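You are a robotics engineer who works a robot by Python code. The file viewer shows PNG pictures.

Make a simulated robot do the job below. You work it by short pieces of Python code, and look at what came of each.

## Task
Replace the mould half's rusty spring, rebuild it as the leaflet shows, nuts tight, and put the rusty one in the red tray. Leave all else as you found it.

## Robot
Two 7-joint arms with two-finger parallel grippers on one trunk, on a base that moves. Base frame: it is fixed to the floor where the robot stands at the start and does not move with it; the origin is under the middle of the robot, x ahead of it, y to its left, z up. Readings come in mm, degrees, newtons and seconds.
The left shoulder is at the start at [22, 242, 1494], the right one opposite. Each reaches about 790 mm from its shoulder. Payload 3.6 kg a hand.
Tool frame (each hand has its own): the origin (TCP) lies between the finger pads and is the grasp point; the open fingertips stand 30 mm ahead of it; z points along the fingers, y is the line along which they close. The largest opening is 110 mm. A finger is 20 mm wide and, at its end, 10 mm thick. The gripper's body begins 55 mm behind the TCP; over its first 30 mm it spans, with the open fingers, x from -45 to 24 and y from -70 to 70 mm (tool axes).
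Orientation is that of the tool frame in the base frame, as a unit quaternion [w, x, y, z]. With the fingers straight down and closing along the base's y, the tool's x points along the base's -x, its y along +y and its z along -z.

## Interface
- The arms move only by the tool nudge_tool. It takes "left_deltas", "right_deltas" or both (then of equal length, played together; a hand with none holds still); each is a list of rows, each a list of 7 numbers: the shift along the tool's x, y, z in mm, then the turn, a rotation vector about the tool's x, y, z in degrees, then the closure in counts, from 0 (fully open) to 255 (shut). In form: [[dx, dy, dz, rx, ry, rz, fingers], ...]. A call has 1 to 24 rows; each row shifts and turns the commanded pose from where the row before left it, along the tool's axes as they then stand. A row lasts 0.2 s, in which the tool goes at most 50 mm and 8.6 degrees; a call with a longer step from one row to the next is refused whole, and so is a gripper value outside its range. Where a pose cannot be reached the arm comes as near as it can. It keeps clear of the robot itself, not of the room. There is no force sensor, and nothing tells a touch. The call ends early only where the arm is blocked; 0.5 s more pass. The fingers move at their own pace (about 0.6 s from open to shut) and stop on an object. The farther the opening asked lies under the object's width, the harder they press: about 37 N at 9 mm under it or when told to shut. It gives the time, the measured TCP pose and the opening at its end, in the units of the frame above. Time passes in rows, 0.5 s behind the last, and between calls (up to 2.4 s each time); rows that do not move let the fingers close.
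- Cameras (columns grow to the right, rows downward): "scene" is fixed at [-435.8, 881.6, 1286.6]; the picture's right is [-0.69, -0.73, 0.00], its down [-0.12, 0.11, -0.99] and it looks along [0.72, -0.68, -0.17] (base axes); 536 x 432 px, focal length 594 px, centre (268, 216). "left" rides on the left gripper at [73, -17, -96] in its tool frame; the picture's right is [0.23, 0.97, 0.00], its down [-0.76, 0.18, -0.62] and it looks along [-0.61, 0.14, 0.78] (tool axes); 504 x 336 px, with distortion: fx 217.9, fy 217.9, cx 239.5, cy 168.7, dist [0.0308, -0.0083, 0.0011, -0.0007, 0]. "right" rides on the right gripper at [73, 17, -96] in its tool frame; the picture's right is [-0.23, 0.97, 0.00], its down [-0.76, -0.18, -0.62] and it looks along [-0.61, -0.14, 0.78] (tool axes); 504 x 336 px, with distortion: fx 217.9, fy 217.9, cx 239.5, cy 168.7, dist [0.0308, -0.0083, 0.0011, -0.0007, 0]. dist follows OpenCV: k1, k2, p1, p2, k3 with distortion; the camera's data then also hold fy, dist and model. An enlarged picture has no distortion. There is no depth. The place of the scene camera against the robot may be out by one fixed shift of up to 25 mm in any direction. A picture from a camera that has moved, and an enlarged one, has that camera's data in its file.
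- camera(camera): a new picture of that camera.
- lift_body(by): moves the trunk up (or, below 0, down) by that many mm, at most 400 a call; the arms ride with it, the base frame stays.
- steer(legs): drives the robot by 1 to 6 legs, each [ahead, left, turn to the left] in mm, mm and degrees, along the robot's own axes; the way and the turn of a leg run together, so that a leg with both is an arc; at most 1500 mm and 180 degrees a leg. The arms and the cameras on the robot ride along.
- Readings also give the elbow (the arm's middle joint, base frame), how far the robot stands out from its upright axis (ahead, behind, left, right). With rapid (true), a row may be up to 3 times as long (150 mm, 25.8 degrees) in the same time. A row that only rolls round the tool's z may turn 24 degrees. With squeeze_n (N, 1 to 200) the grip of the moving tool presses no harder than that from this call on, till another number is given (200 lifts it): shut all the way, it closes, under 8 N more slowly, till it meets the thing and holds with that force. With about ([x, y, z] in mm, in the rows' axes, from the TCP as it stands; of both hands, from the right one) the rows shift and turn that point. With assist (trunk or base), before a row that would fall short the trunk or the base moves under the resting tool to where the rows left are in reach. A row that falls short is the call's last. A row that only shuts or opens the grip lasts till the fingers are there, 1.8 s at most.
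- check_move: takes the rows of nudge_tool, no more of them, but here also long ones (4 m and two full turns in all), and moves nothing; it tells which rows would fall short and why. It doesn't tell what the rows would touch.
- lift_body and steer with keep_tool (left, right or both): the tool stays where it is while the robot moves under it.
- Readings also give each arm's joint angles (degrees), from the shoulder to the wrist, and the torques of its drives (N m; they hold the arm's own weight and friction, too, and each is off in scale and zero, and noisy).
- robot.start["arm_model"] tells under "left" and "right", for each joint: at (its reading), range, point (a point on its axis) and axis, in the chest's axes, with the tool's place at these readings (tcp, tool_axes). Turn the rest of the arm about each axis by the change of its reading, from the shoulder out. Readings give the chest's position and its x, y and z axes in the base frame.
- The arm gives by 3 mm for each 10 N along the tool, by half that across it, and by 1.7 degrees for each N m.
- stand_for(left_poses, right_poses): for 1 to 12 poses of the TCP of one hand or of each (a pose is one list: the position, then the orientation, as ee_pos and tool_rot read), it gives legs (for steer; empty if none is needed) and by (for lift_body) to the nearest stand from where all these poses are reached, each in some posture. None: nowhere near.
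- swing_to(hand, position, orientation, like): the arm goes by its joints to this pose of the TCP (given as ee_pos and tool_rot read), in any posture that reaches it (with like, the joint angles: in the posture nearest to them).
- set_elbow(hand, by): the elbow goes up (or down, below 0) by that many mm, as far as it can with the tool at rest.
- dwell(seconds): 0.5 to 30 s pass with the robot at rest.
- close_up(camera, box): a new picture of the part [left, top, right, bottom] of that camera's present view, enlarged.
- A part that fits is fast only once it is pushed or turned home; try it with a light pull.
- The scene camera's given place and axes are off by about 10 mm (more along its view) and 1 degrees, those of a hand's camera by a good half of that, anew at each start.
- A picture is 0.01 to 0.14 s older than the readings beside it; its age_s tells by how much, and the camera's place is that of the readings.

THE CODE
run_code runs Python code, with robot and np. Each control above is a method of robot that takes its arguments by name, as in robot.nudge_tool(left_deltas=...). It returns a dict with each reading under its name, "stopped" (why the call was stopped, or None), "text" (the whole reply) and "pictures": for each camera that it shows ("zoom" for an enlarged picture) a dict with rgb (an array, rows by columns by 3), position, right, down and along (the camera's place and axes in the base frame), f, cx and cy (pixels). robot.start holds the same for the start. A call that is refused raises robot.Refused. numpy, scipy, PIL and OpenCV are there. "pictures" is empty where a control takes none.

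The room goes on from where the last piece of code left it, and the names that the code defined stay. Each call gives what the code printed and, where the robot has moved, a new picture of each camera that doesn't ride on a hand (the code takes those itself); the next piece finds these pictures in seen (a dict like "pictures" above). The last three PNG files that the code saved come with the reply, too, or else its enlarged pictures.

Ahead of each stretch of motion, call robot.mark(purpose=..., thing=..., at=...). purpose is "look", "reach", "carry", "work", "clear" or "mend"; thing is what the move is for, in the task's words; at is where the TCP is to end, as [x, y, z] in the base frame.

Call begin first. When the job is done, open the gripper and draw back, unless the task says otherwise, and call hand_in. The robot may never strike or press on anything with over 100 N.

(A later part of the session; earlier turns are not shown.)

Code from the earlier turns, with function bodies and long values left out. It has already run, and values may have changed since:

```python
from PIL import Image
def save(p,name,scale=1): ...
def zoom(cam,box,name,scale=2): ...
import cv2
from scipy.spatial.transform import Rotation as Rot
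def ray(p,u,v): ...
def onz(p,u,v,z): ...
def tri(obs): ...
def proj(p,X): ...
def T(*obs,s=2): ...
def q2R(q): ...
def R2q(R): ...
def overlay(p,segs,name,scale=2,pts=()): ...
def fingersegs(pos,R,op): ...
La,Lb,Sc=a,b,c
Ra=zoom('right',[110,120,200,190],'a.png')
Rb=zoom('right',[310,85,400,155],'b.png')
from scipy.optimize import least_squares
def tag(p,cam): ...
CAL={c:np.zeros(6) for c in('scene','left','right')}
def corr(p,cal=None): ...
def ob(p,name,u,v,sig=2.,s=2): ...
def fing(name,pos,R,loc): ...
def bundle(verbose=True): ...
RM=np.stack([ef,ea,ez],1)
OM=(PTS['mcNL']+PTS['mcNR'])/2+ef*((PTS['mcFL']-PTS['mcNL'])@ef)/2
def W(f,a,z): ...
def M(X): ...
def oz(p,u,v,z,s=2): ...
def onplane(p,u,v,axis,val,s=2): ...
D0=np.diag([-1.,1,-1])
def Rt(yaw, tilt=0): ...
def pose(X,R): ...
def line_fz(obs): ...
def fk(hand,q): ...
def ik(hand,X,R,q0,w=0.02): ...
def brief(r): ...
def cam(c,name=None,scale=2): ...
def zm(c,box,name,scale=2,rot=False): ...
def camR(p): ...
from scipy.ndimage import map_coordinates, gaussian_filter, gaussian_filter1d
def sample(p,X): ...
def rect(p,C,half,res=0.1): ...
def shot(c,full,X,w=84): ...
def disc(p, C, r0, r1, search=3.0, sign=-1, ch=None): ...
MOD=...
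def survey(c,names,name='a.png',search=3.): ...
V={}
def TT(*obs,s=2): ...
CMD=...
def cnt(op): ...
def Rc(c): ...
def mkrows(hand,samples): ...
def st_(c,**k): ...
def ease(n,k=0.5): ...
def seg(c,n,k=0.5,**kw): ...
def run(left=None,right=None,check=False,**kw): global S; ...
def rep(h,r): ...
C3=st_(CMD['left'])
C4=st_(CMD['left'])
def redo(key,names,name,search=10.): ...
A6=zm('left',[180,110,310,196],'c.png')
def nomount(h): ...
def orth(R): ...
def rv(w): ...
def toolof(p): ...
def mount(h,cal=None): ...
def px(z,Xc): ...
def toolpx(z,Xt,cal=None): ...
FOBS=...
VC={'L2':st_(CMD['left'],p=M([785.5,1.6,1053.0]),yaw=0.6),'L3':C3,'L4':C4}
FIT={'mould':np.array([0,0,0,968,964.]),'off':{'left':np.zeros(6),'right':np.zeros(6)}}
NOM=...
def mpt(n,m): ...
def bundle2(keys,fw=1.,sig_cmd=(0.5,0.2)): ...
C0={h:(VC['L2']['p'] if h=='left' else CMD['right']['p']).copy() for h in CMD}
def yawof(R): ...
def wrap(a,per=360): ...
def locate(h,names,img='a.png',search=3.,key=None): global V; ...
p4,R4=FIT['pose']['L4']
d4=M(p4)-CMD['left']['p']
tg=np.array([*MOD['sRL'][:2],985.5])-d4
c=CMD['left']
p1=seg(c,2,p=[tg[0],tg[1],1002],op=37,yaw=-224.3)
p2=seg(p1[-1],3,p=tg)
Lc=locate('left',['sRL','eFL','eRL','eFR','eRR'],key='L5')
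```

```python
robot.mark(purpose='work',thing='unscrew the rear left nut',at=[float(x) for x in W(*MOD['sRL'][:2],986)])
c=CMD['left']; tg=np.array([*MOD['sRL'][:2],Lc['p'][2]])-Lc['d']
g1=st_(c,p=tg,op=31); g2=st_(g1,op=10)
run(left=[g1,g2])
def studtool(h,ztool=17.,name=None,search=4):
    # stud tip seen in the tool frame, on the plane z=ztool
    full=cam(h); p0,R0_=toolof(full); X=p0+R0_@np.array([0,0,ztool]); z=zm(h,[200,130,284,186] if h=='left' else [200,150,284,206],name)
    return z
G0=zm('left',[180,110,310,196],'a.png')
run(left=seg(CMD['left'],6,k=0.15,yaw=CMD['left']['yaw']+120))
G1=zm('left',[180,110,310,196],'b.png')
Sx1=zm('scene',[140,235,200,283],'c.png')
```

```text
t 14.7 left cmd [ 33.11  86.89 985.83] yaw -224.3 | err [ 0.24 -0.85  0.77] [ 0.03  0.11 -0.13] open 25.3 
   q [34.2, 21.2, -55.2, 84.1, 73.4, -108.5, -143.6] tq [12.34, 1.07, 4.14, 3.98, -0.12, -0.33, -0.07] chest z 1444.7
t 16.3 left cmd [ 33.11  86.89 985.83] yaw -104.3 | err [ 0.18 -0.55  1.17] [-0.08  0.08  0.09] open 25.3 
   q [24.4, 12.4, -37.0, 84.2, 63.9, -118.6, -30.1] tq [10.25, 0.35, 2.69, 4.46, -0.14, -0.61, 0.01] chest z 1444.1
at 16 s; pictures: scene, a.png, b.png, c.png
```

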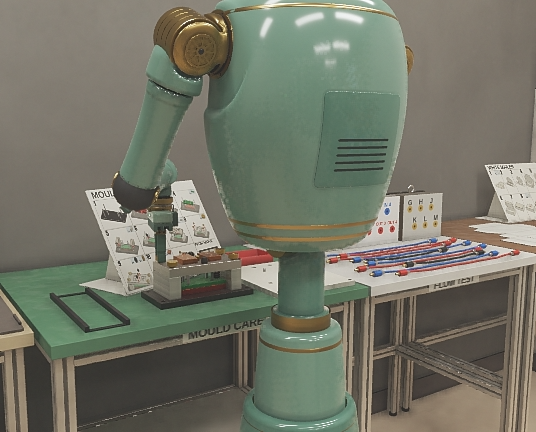

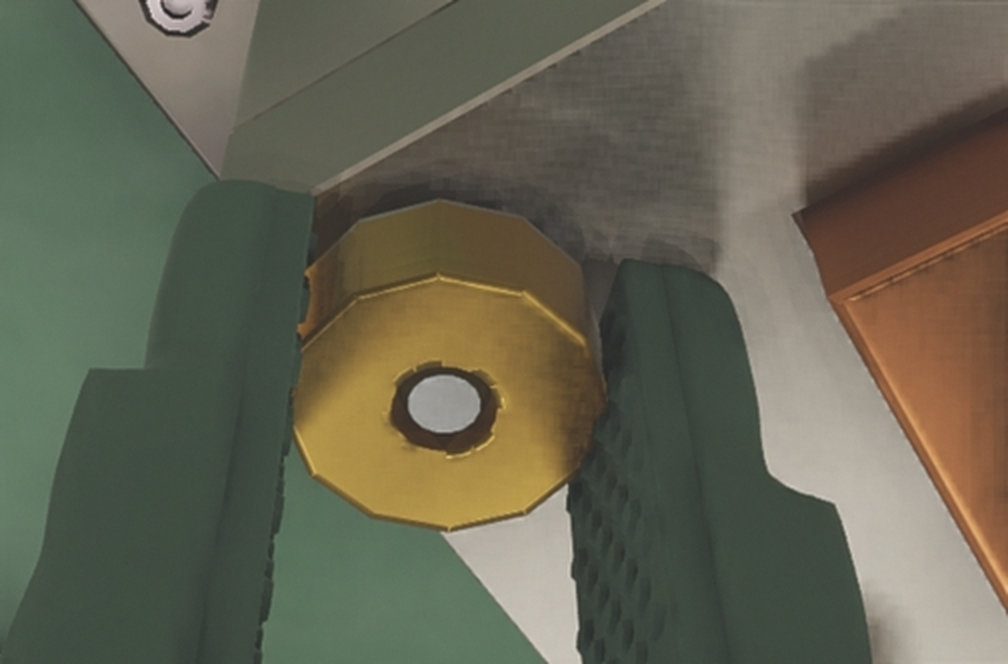

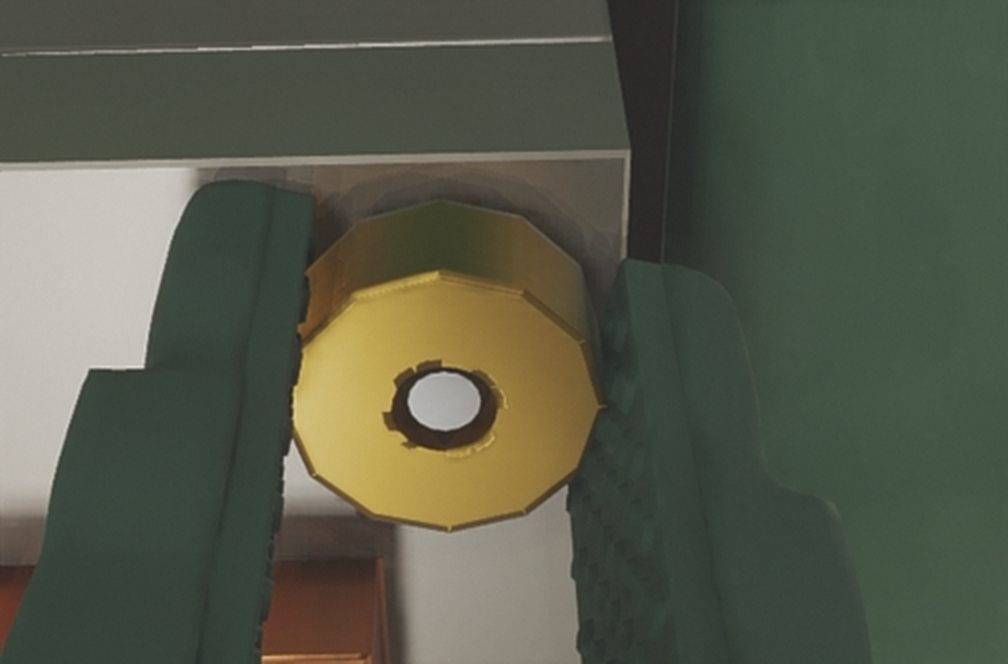

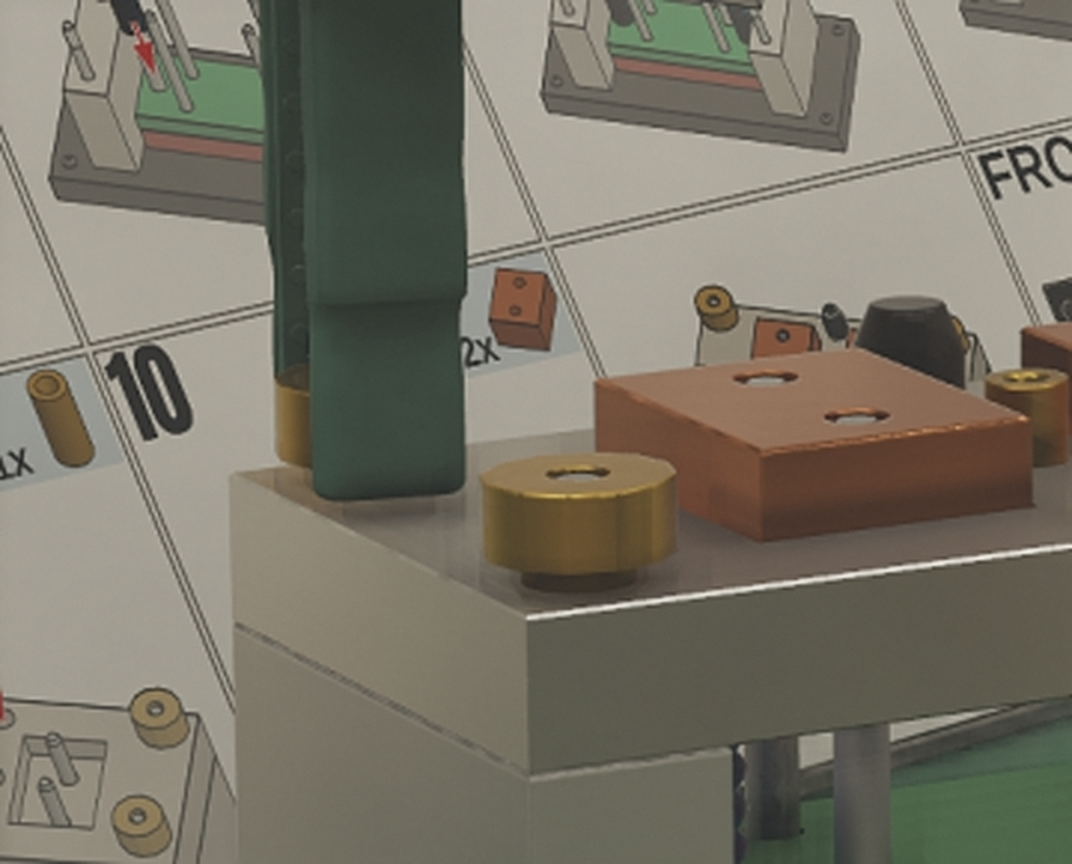

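```python
def toolcam(z):
    # a copy of the picture whose 'base' frame is the tool frame dressed as the mould frame (f=-x, a=y, up=-z)
    t,Rm=mount(z['cam']); q=dict(z); A=RM@D0
    q['position']=OM+A@t; q['right'],q['down'],q['along']=(A@Rm).T; q['cam']='none'; return q
CAL['none']=np.zeros(6)
def stud_in_hand(z,zt=17.,r0=2.6,r1=3.3):
    q=toolcam(z); C,r,e,sc=disc(q,W(0,0,-zt),r0,r1,4); return D0@M(C),round(r,3),round(e,3)
print(stud_in_hand(G0),stud_in_hand(G1))
c=CMD['left']; s1=seg(c,10,k=0.12,yaw=105.7); s2=st_(s1[-1],p=s1[-1]['p']+[0,0,2.5])
run(left=s1+[s2])
G2=zm('left',[180,110,310,196],'b.png'); print(stud_in_hand(G2))
Sx1=zm('scene',[140,235,200,283],'c.png')
```

```text
(array([ 0.35, -0.21, 17.  ]), np.float64(2.975), 0.005) (array([ 0.62, -0.26, 17.  ]), np.float64(2.974), 0.007)
t 19.0 left cmd [ 33.11  86.89 988.33] yaw 105.7 | err [ 0.01 -0.18 -1.73] [ 0.04 -0.16  0.27] open 25.3 
   q [15.8, -6.6, -11.6, 84.7, 40.8, -125.4, 161.9] tq [10.06, 0.15, 0.51, 6.02, -0.68, -1.27, -0.08] chest z 1442.2
(array([ 1.15, -0.39, 17.  ]), np.float64(2.948), 0.036)
at 19 s; pictures: scene, b.png, c.png
```

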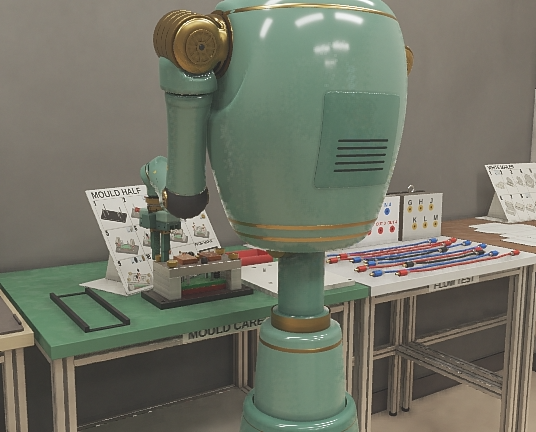

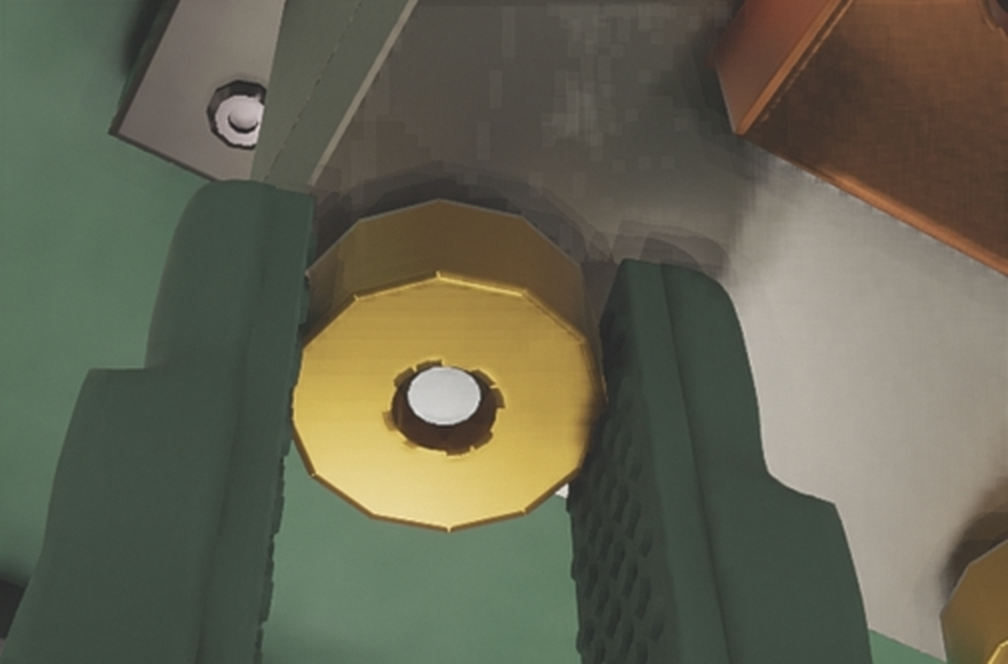

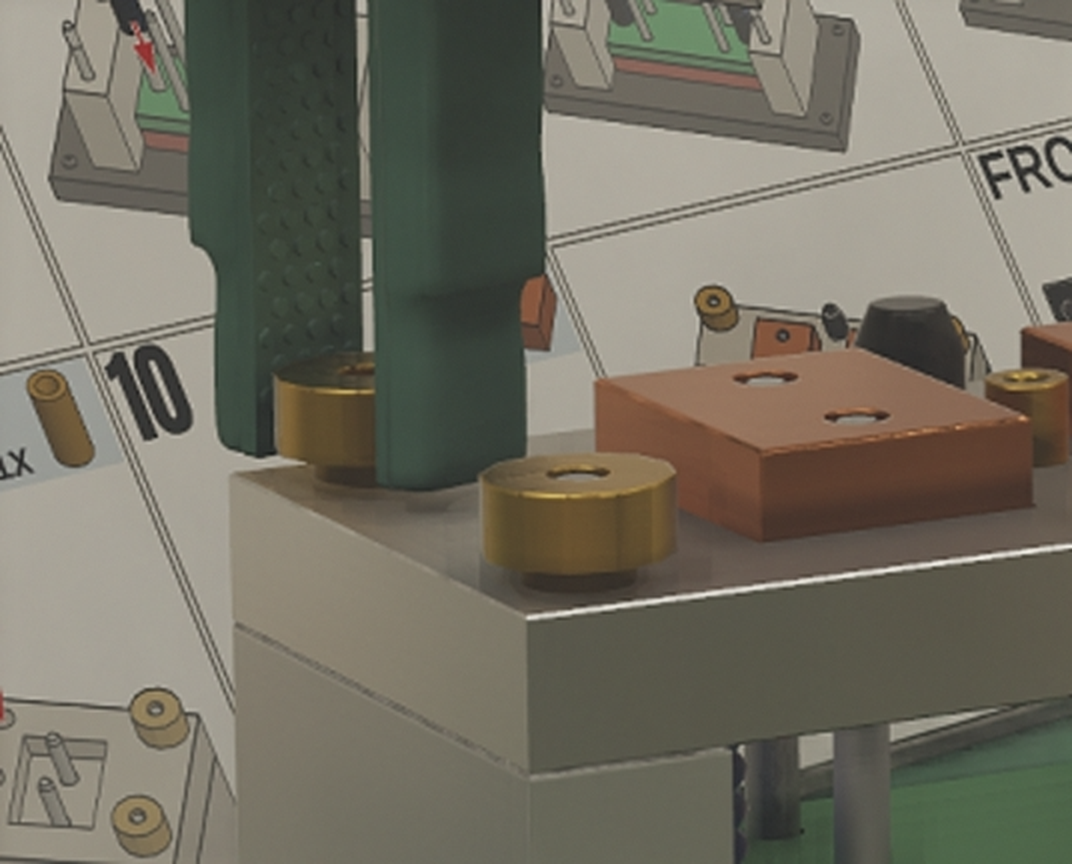

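```python
c=CMD['left']; a1=st_(c,op=34,p=[c['p'][0],c['p'][1],986.9]); a2=seg(a1,14,k=0.0,yaw=-224.3)
run(left=[a1]+a2)
G3=zm('left',[180,110,310,196],'a.png'); print(stud_in_hand(G3))
Lc=locate('left',['sRL','eFL','eRL','eFR','eRR'],None,key='L6')
```

```text
t 22.4 left cmd [ 33.11  86.89 986.9 ] yaw -224.3 | err [-0.77  0.18 -0.5 ] [ 0.36  0.01 -0.28] open 34.4 
   q [40.5, 24.6, -65.6, 84.2, 77.4, -102.0, -141.5] tq [12.9, 1.17, 5.35, 4.69, 0.02, -0.12, 0.04] chest z 1442.8
(array([ 1.42,  0.54, 17.  ]), np.float64(2.948), 0.006)
sRL [ 34.66  86.46 968.23] r 2.94 e 0.008 sc 7.7
eFL [-15.39  34.59 966.44] r 2.85 e 0.044 sc 8.7
eRL [ 14.19  34.79 966.44] r 2.76 e 0.035 sc 8.3
eFR [-15.09 -32.78 966.44] r 2.89 e 0.070 sc 10.4
eRR [ 14.56 -32.57 966.44] r 2.85 e 0.065 sc 8.7
left used ['sRL', 'eFL', 'eRL', 'eFR', 'eRR'] chi2 5.5 
 true [ 32.67  87.09 986.31] true-cmd [-0.44  0.2  -0.59] dyaw -0.21 lean deg [0.02 0.18]
at 22 s; pictures: scene, a.png
```

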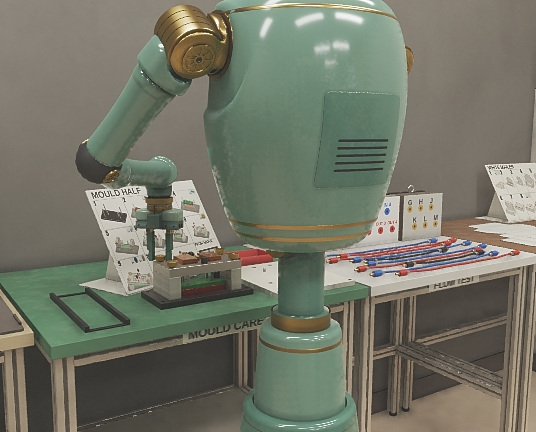

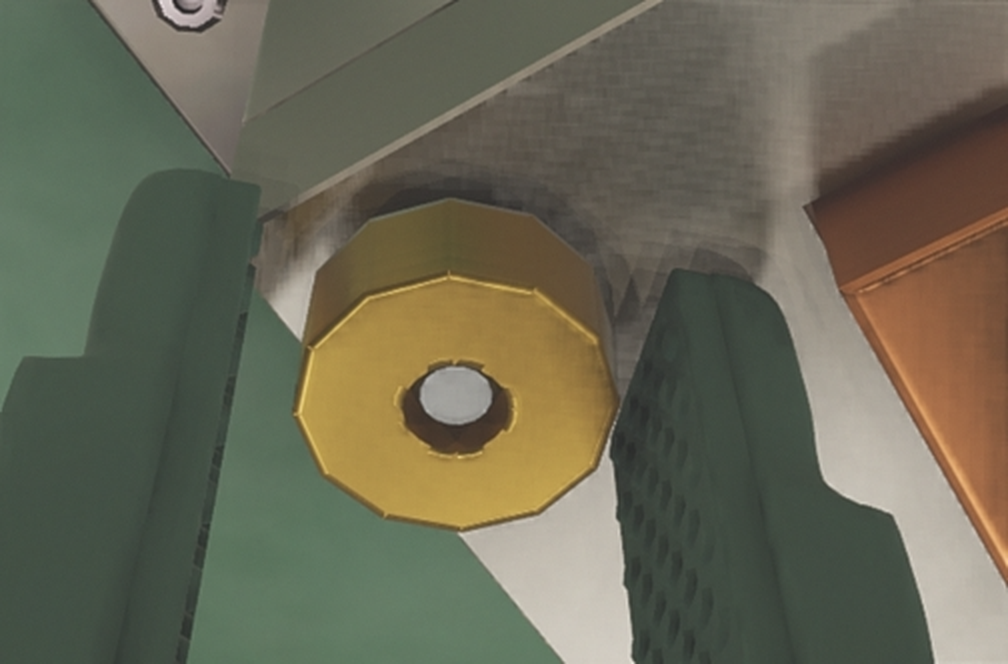

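```python
c=CMD['left']; g1=st_(c,p=[33.2,86.4,986.9],op=10); g2=st_(g1); g3=st_(g1,p=[33.2,86.4,989.6])
run(left=[g1,g2,g2,g3]+seg(g3,5,k=0.05,yaw=-224.3+110))
G4=zm('left',[180,110,310,196],'a.png'); print(stud_in_hand(G4))
```

```text
t 24.9 left cmd [ 33.2  86.4 989.6] yaw -114.3 | err [-0.21 -0.63 -1.7 ] [-0.07  0.09  0.18] open 25.3 
   q [34.1, 21.4, -55.0, 84.6, 73.8, -108.8, -33.2] tq [15.13, 2.16, 5.77, 4.74, -0.57, -0.83, 0.02] chest z 1442.7
(array([ 2.46, -0.47, 17.  ]), np.float64(2.922), 0.035)
at 25 s; pictures: scene, a.png
```

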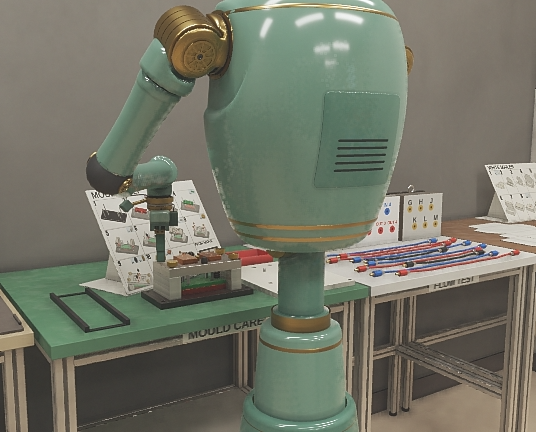

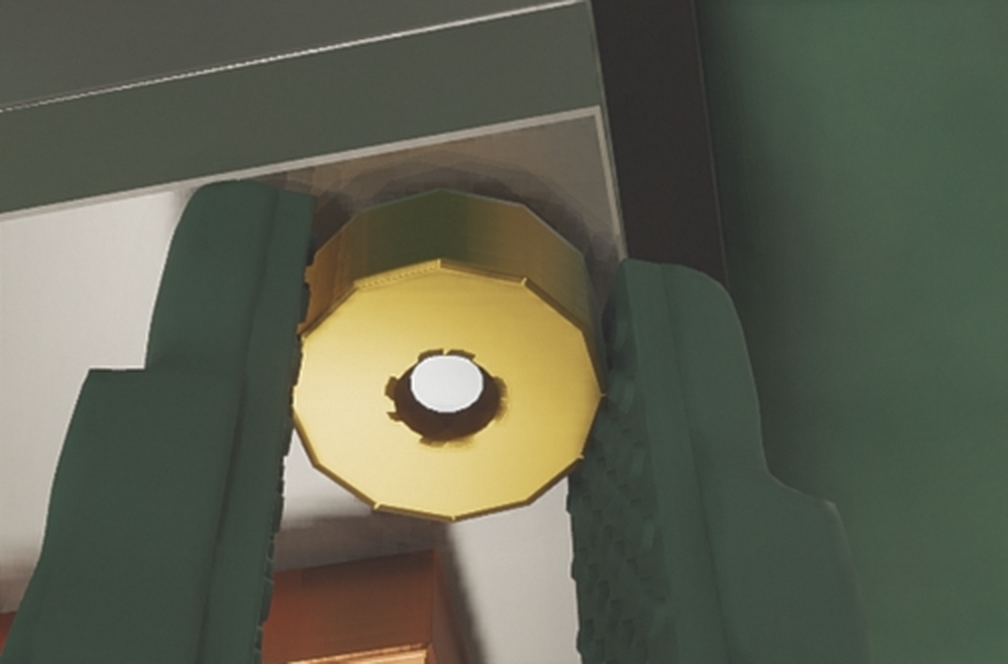

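```python
c=CMD['left']
run(left=seg(c,5,k=0.05,yaw=c['yaw']+110))
G5=zm('left',[180,110,310,196],'a.png'); print(stud_in_hand(G5))
```

```text
t 26.2 left cmd [ 33.2  86.4 989.6] yaw -4.3 | err [ 0.51  0.93 -2.7 ] [0.   0.   0.18] open 25.3 
   q [25.5, 13.7, -39.0, 84.6, 65.5, -118.1, 71.3] tq [12.21, 0.49, 3.81, 6.43, -0.19, -0.83, 0.04] chest z 1444.0
(array([ 2.43, -0.42, 17.  ]), np.float64(2.55), 0.108)
at 26 s; pictures: scene, a.png
```

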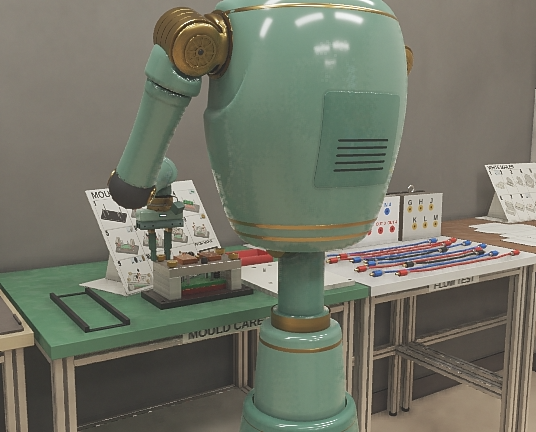

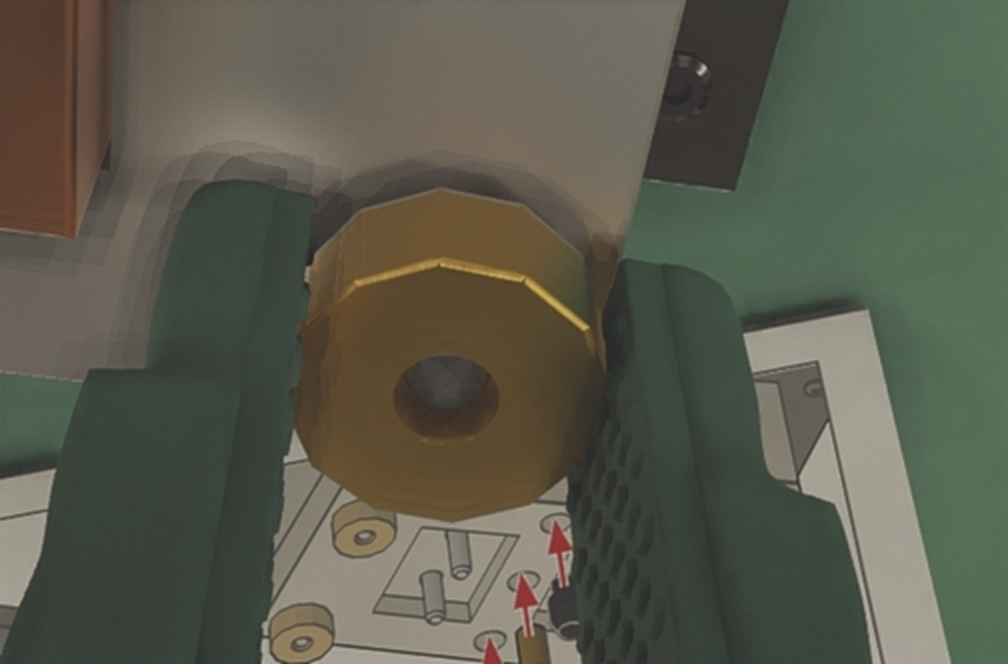

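```python
c=CMD['left']
run(left=seg(c,5,k=0.05,yaw=c['yaw']+110))
G6=zm('left',[180,110,310,196],'a.png'); print(stud_in_hand(G6))
Sx1=zm('scene',[140,235,200,283],'c.png')
```

```text
t 27.8 left cmd [ 33.2  86.4 989.6] yaw 105.7 | err [-1.23  1.01 -1.2 ] [0.   0.   0.27] open 25.3 
   q [15.9, -6.8, -11.3, 84.8, 40.9, -125.9, 162.0] tq [12.16, -2.19, -0.14, 6.53, -0.39, -0.14, 0.02] chest z 1443.1
(array([ 2.82, -0.55, 17.  ]), np.float64(2.756), 0.114)
at 28 s; pictures: scene, a.png, c.png
```

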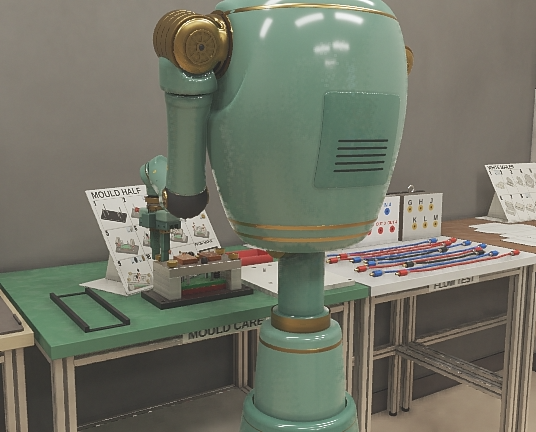

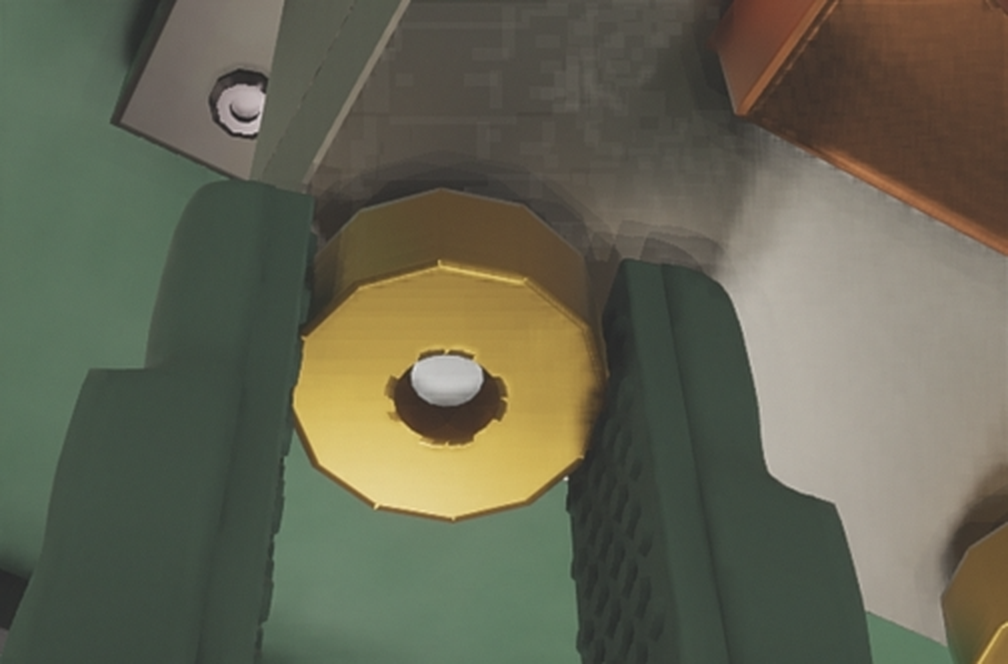

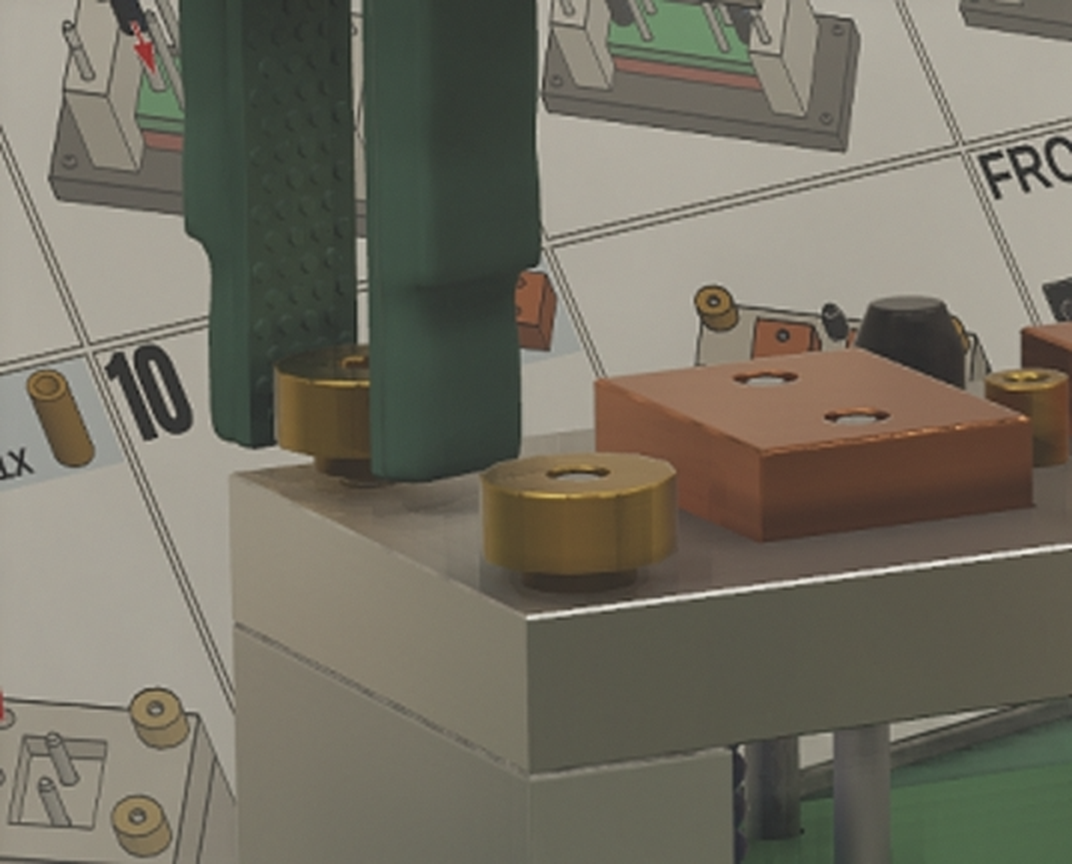

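```python
c=CMD['left']; a1=st_(c,op=34,p=[33.2,86.4,988.0]); a2=seg(a1,14,k=0.0,yaw=-224.3)
run(left=[a1]+a2+[a2[-1],st_(a2[-1],op=10)])
G7=zm('left',[180,110,310,196],'a.png'); print(stud_in_hand(G7))
g3=st_(CMD['left'],p=[33.2,86.4,991.0])
run(left=[g3]+seg(g3,5,k=0.05,yaw=-224.3+110))
G8=zm('left',[180,110,310,196],'b.png'); print(stud_in_hand(G8))
```

```text
t 31.7 left cmd [ 33.2  86.4 988. ] yaw -224.3 | err [-0.43  0.55 -0.2 ] [ 0.1   0.33 -0.28] open 25.3 
   q [40.3, 24.5, -64.9, 84.4, 77.7, -102.7, -141.5] tq [11.95, 1.23, 4.38, 4.25, 0.09, -0.08, -0.02] chest z 1443.1
(array([ 1.67, -0.48, 17.  ]), np.float64(2.724), 0.125)
t 33.4 left cmd [ 33.2  86.4 991. ] yaw -114.3 | err [-0.45  0.65 -2.8 ] [-0.14  0.18  0.28] open 25.3 
   q [34.0, 21.2, -54.7, 84.6, 73.6, -109.0, -33.3] tq [16.52, 0.1, 6.67, 6.72, -0.41, -0.29, 0.03] chest z 1443.1
(array([ 1.85, -0.46, 17.  ]), np.float64(2.633), 0.163)
at 33 s; pictures: scene, a.png, b.png
```

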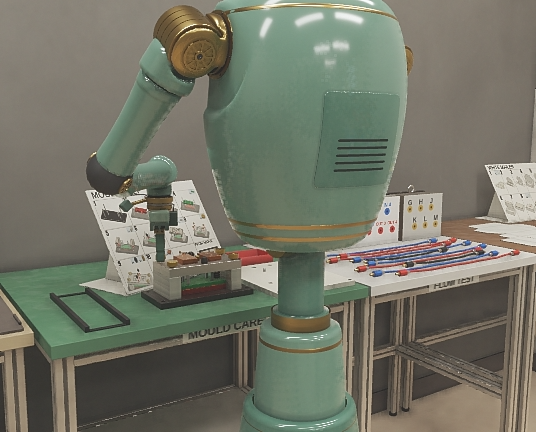

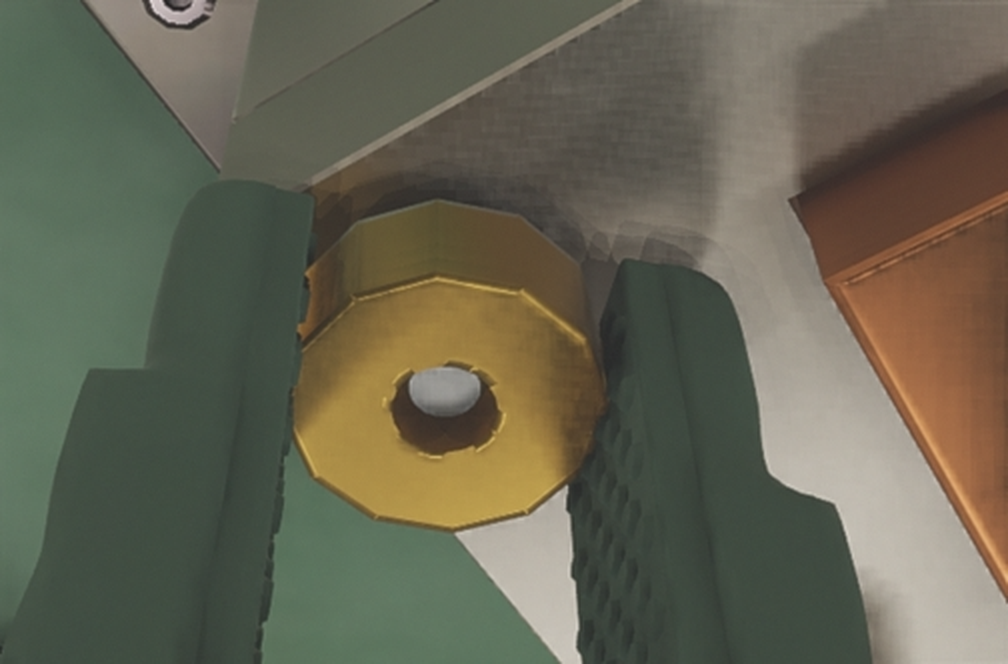

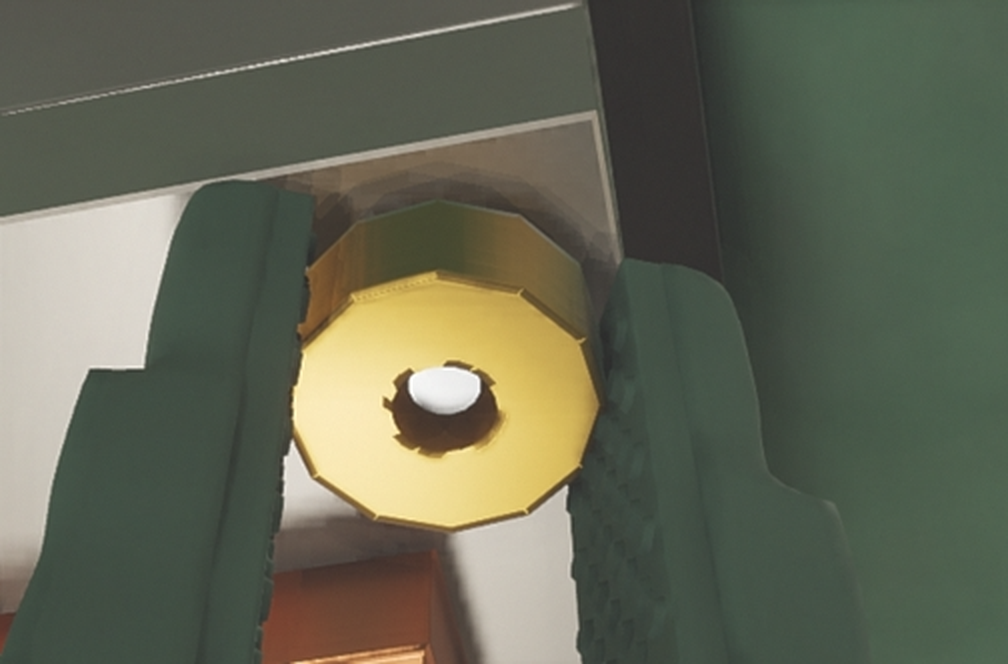

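```python
def stud_edge(z):
    q=toolcam(z); t,_=mount(z['cam']); u=np.array([t[0],t[1],0]); u/=np.linalg.norm(u); w=np.array([-u[1],u[0],0])
    s=np.arange(-6,4,0.03); X=s[:,None,None]*u+np.linspace(-.6,.6,7)[None,:,None]*w+[0,0,17.]
    im=sample(q,OM+X@(RM@D0).T)[...,2].mean(1); g=gaussian_filter1d(im,3,order=1); i=np.argmax(g); return round(float(s[i]),2),round(float(g[i]),2)
print([stud_edge(g) for g in(G0,G1,G2,G4,G5,G6,G7,G8)])
e0=stud_edge(G8)[0]
for i in range(2):
    c=CMD['left']; run(left=seg(c,5,k=0.05,yaw=c['yaw']+110))
    G=zm('left',[180,110,310,196],'ab'[i]+'.png'); e=stud_edge(G); print(e)
    if e[0]-e0>0.7: break
    e0=e[0]
```

```text
[(-2.52, 9.09), (-2.28, 9.77), (-1.68, 12.14), (-0.39, 13.48), (0.0, 0.93), (0.24, 5.94), (-0.84, 2.59), (-0.6, 9.52)]
t 34.7 left cmd [ 33.2  86.4 991. ] yaw -4.3 | err [ 0.16  0.66 -2.1 ] [0.   0.   0.05] open 25.3 
   q [25.4, 13.5, -38.7, 84.8, 65.5, -118.7, 71.5] tq [15.93, -0.03, 4.74, 8.26, -0.44, -0.21, 0.05] chest z 1444.6
(-0.21, 0.65)
t 36.2 left cmd [ 33.2  86.4 991. ] yaw 105.7 | err [ 0.16  0.66 -1.7 ] [0.06 0.1  0.43] open 25.3 
   q [16.0, -6.7, -11.4, 84.7, 41.2, -126.1, 162.5] tq [13.61, -2.22, 0.04, 8.34, -0.52, -0.19, 0.03] chest z 1444.7
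(0.0, 3.86)
at 36 s; pictures: scene, a.png, b.png
```

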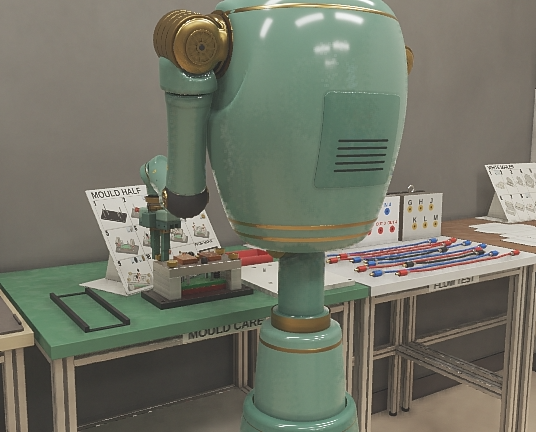

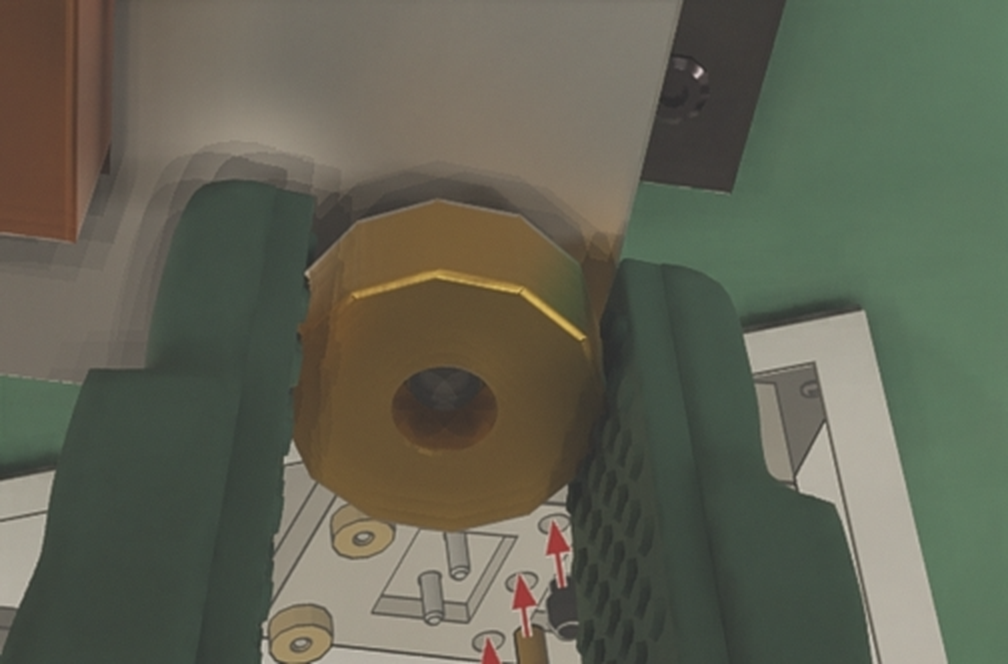

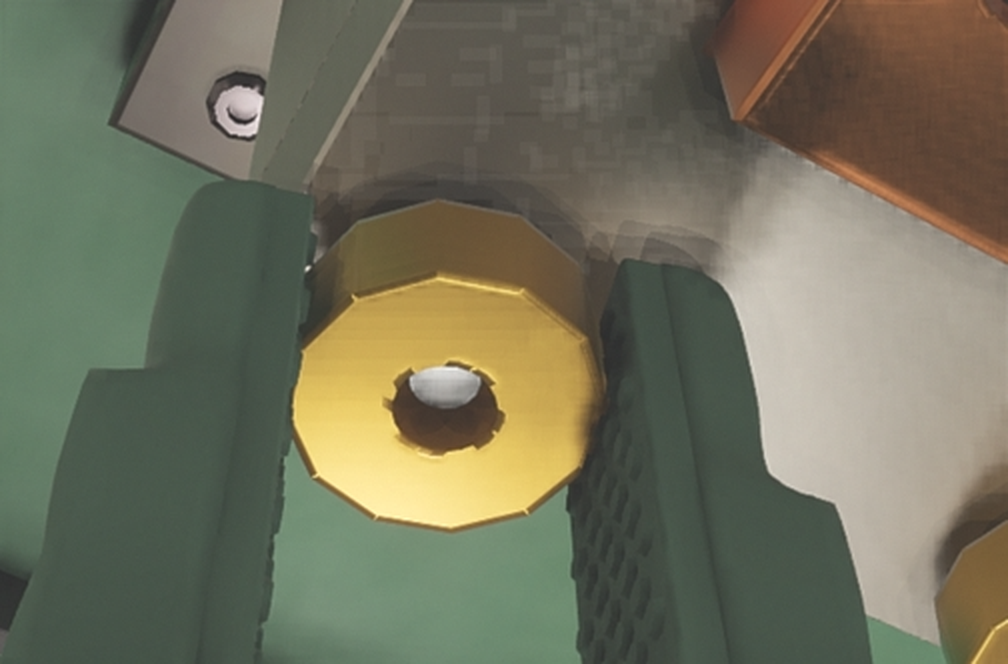

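```python
def stroke_probe(zg):
    c=CMD['left']; a1=st_(c,op=34,p=[33.2,86.4,zg]); a2=seg(a1,14,k=0.0,yaw=-224.3)
    run(left=[a1]+a2+[a2[-1],st_(a2[-1],op=10)])
    G=zm('left',[180,110,310,196],'a.png'); e0=stud_edge(G)[0]; print(e0)
    g3=st_(CMD['left'],p=[33.2,86.4,zg+3.3]); pre=[g3]; c=g3
    for i in range(3):
        run(left=pre+seg(c,5,k=0.05,yaw=c['yaw']+110)); pre=[]; c=CMD['left']
        G=zm('left',[180,110,310,196],'bcc'[i]+'.png'); e=stud_edge(G); print(e)
        if abs(e[0]-e0)>0.7: break
        e0=e[0]
stroke_probe(989.2)
```

```text
t 40.1 left cmd [ 33.2  86.4 989.2] yaw -224.3 | err [-0.06  0.72 -0.2 ] [ 0.03  0.11 -0.13] open 25.4 
   q [40.4, 24.6, -65.1, 84.6, 77.8, -102.7, -141.1] tq [13.25, 0.18, 4.95, 4.37, 0.02, -0.11, 0.01] chest z 1444.6
0.0
t 41.7 left cmd [ 33.2  86.4 992.5] yaw -114.3 | err [ 0.1   0.44 -3.1 ] [-0.16  0.02  0.03] open 25.3 
   q [34.2, 21.4, -55.0, 84.6, 73.9, -108.9, -33.2] tq [16.59, 0.26, 6.68, 6.42, -0.52, -0.28, 0.02] chest z 1443.5
(0.84, 4.68)
at 42 s; pictures: scene, a.png, b.png
```

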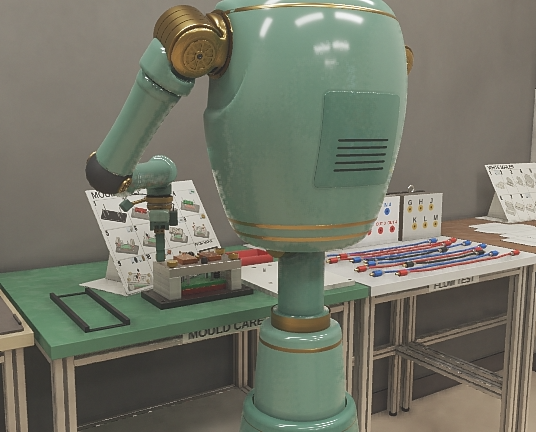

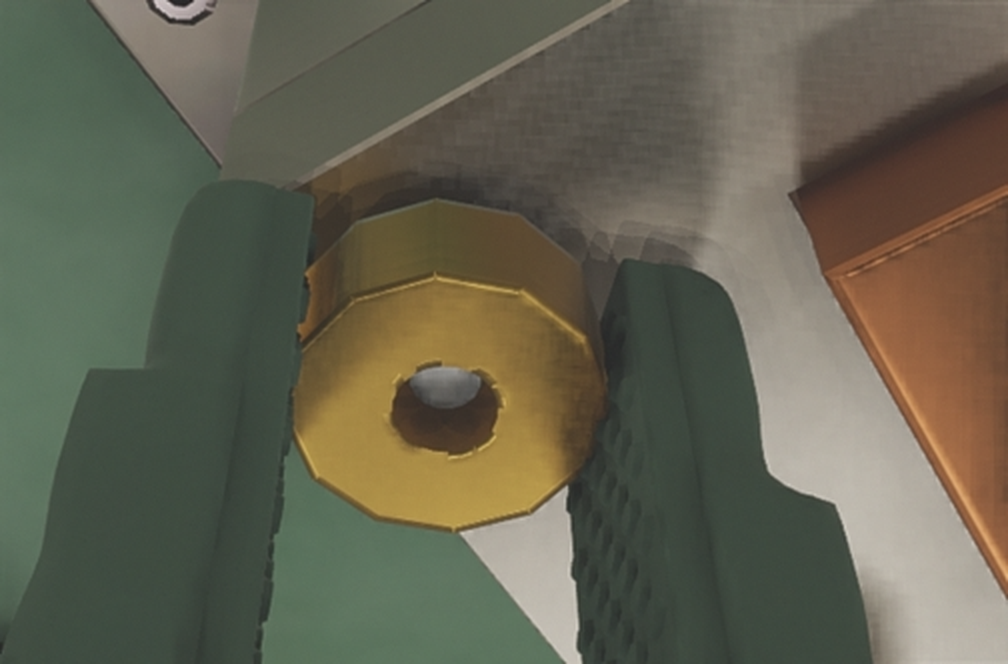

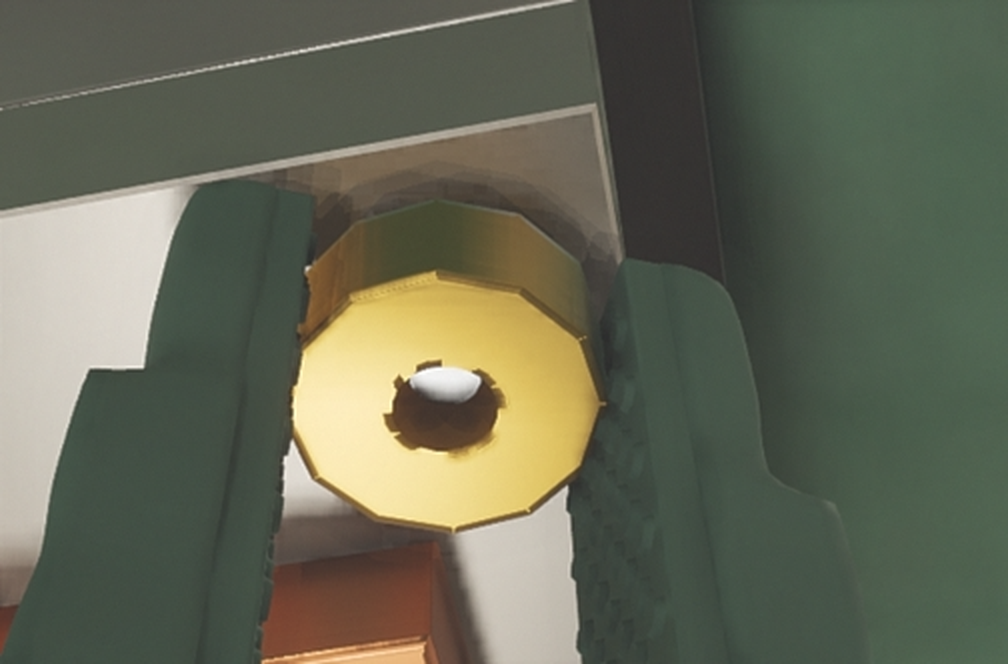

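```python
Gp=zm('left',[216,146,258,174],'a.png')
c=CMD['left']; run(left=seg(c,5,k=0.05,yaw=c['yaw']+110))
G=zm('left',[180,110,310,196],'b.png'); print(stud_edge(G))
Sx1=zm('scene',[140,235,200,283],'c.png')
```

```text
t 43.3 left cmd [ 33.2  86.4 992.5] yaw -4.3 | err [-0.82 -0.65 -4.3 ] [-0.13  0.22  0.29] open 25.3 
   q [25.2, 13.3, -38.2, 84.8, 65.5, -119.0, 71.5] tq [15.21, 0.26, 4.85, 7.62, -0.45, -0.67, 0.05] chest z 1443.4
(1.83, 0.3)
at 43 s; pictures: scene, a.png, b.png, c.png
```

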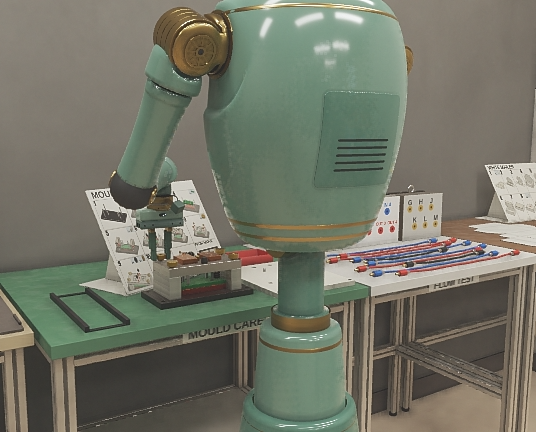

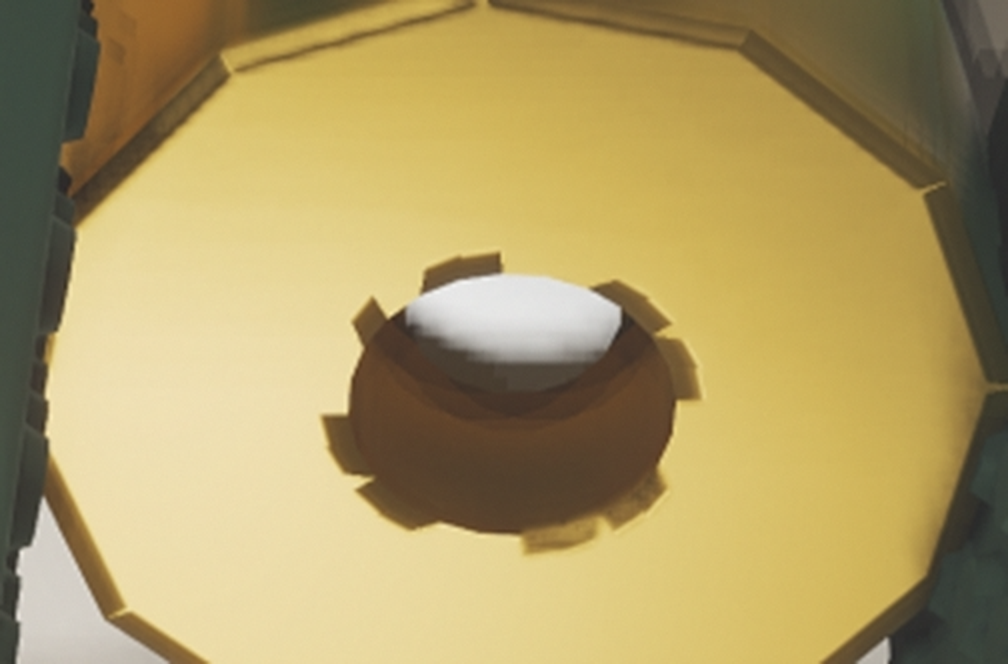

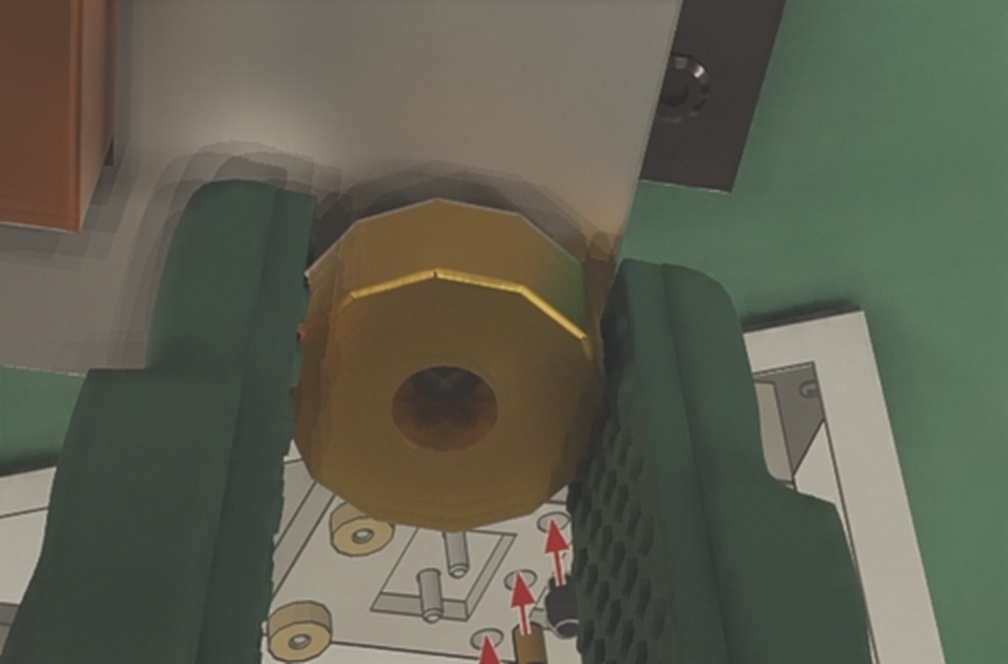

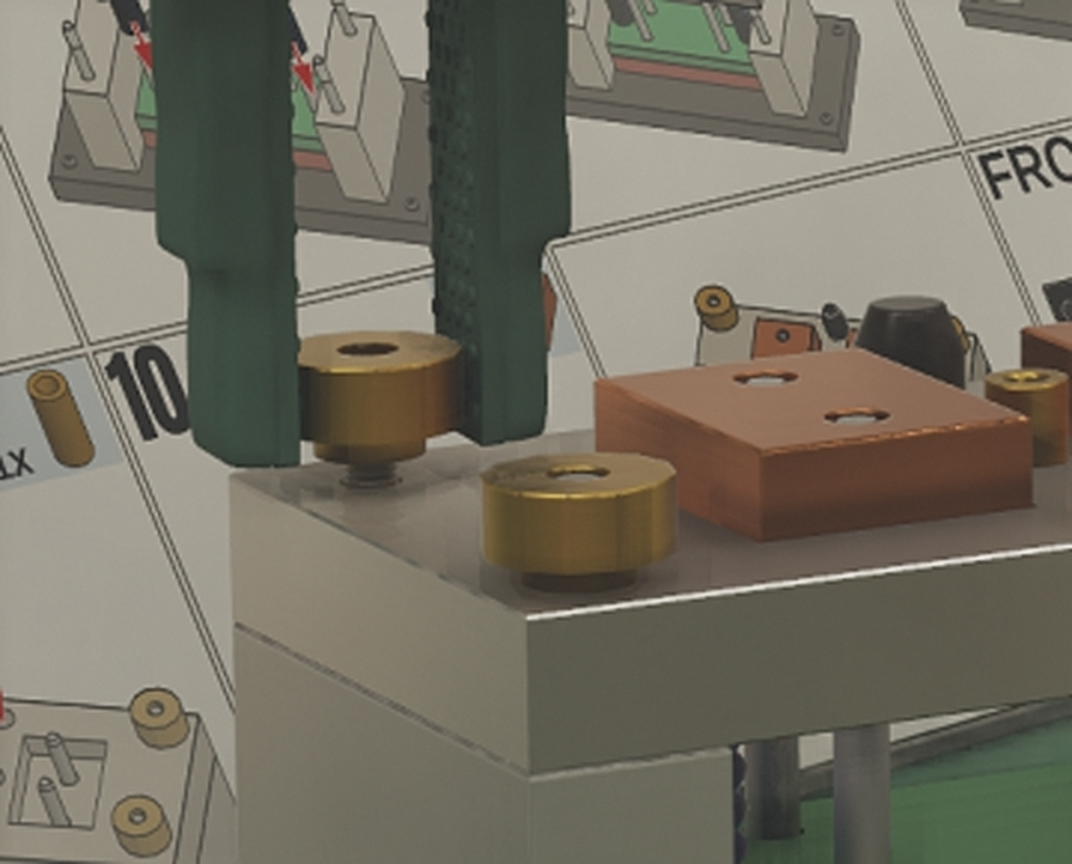

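```python
c=CMD['left']; run(left=seg(c,5,k=0.05,yaw=c['yaw']+110))
G=zm('left',[180,110,310,196],'b.png'); print(stud_edge(G))
Sx1=zm('scene',[140,235,200,283],'c.png')
```

```text
t 44.7 left cmd [ 33.2  86.4 992.5] yaw 105.7 | err [-1.05 -0.49 -3.9 ] [-0.04  0.16  0.43] open 25.3 
   q [15.9, -6.6, -11.6, 85.1, 41.6, -126.4, 162.7] tq [13.57, -1.86, 0.33, 8.48, -0.76, -0.54, 0.02] chest z 1444.4
(1.92, 2.81)
at 45 s; pictures: scene, b.png, c.png
```

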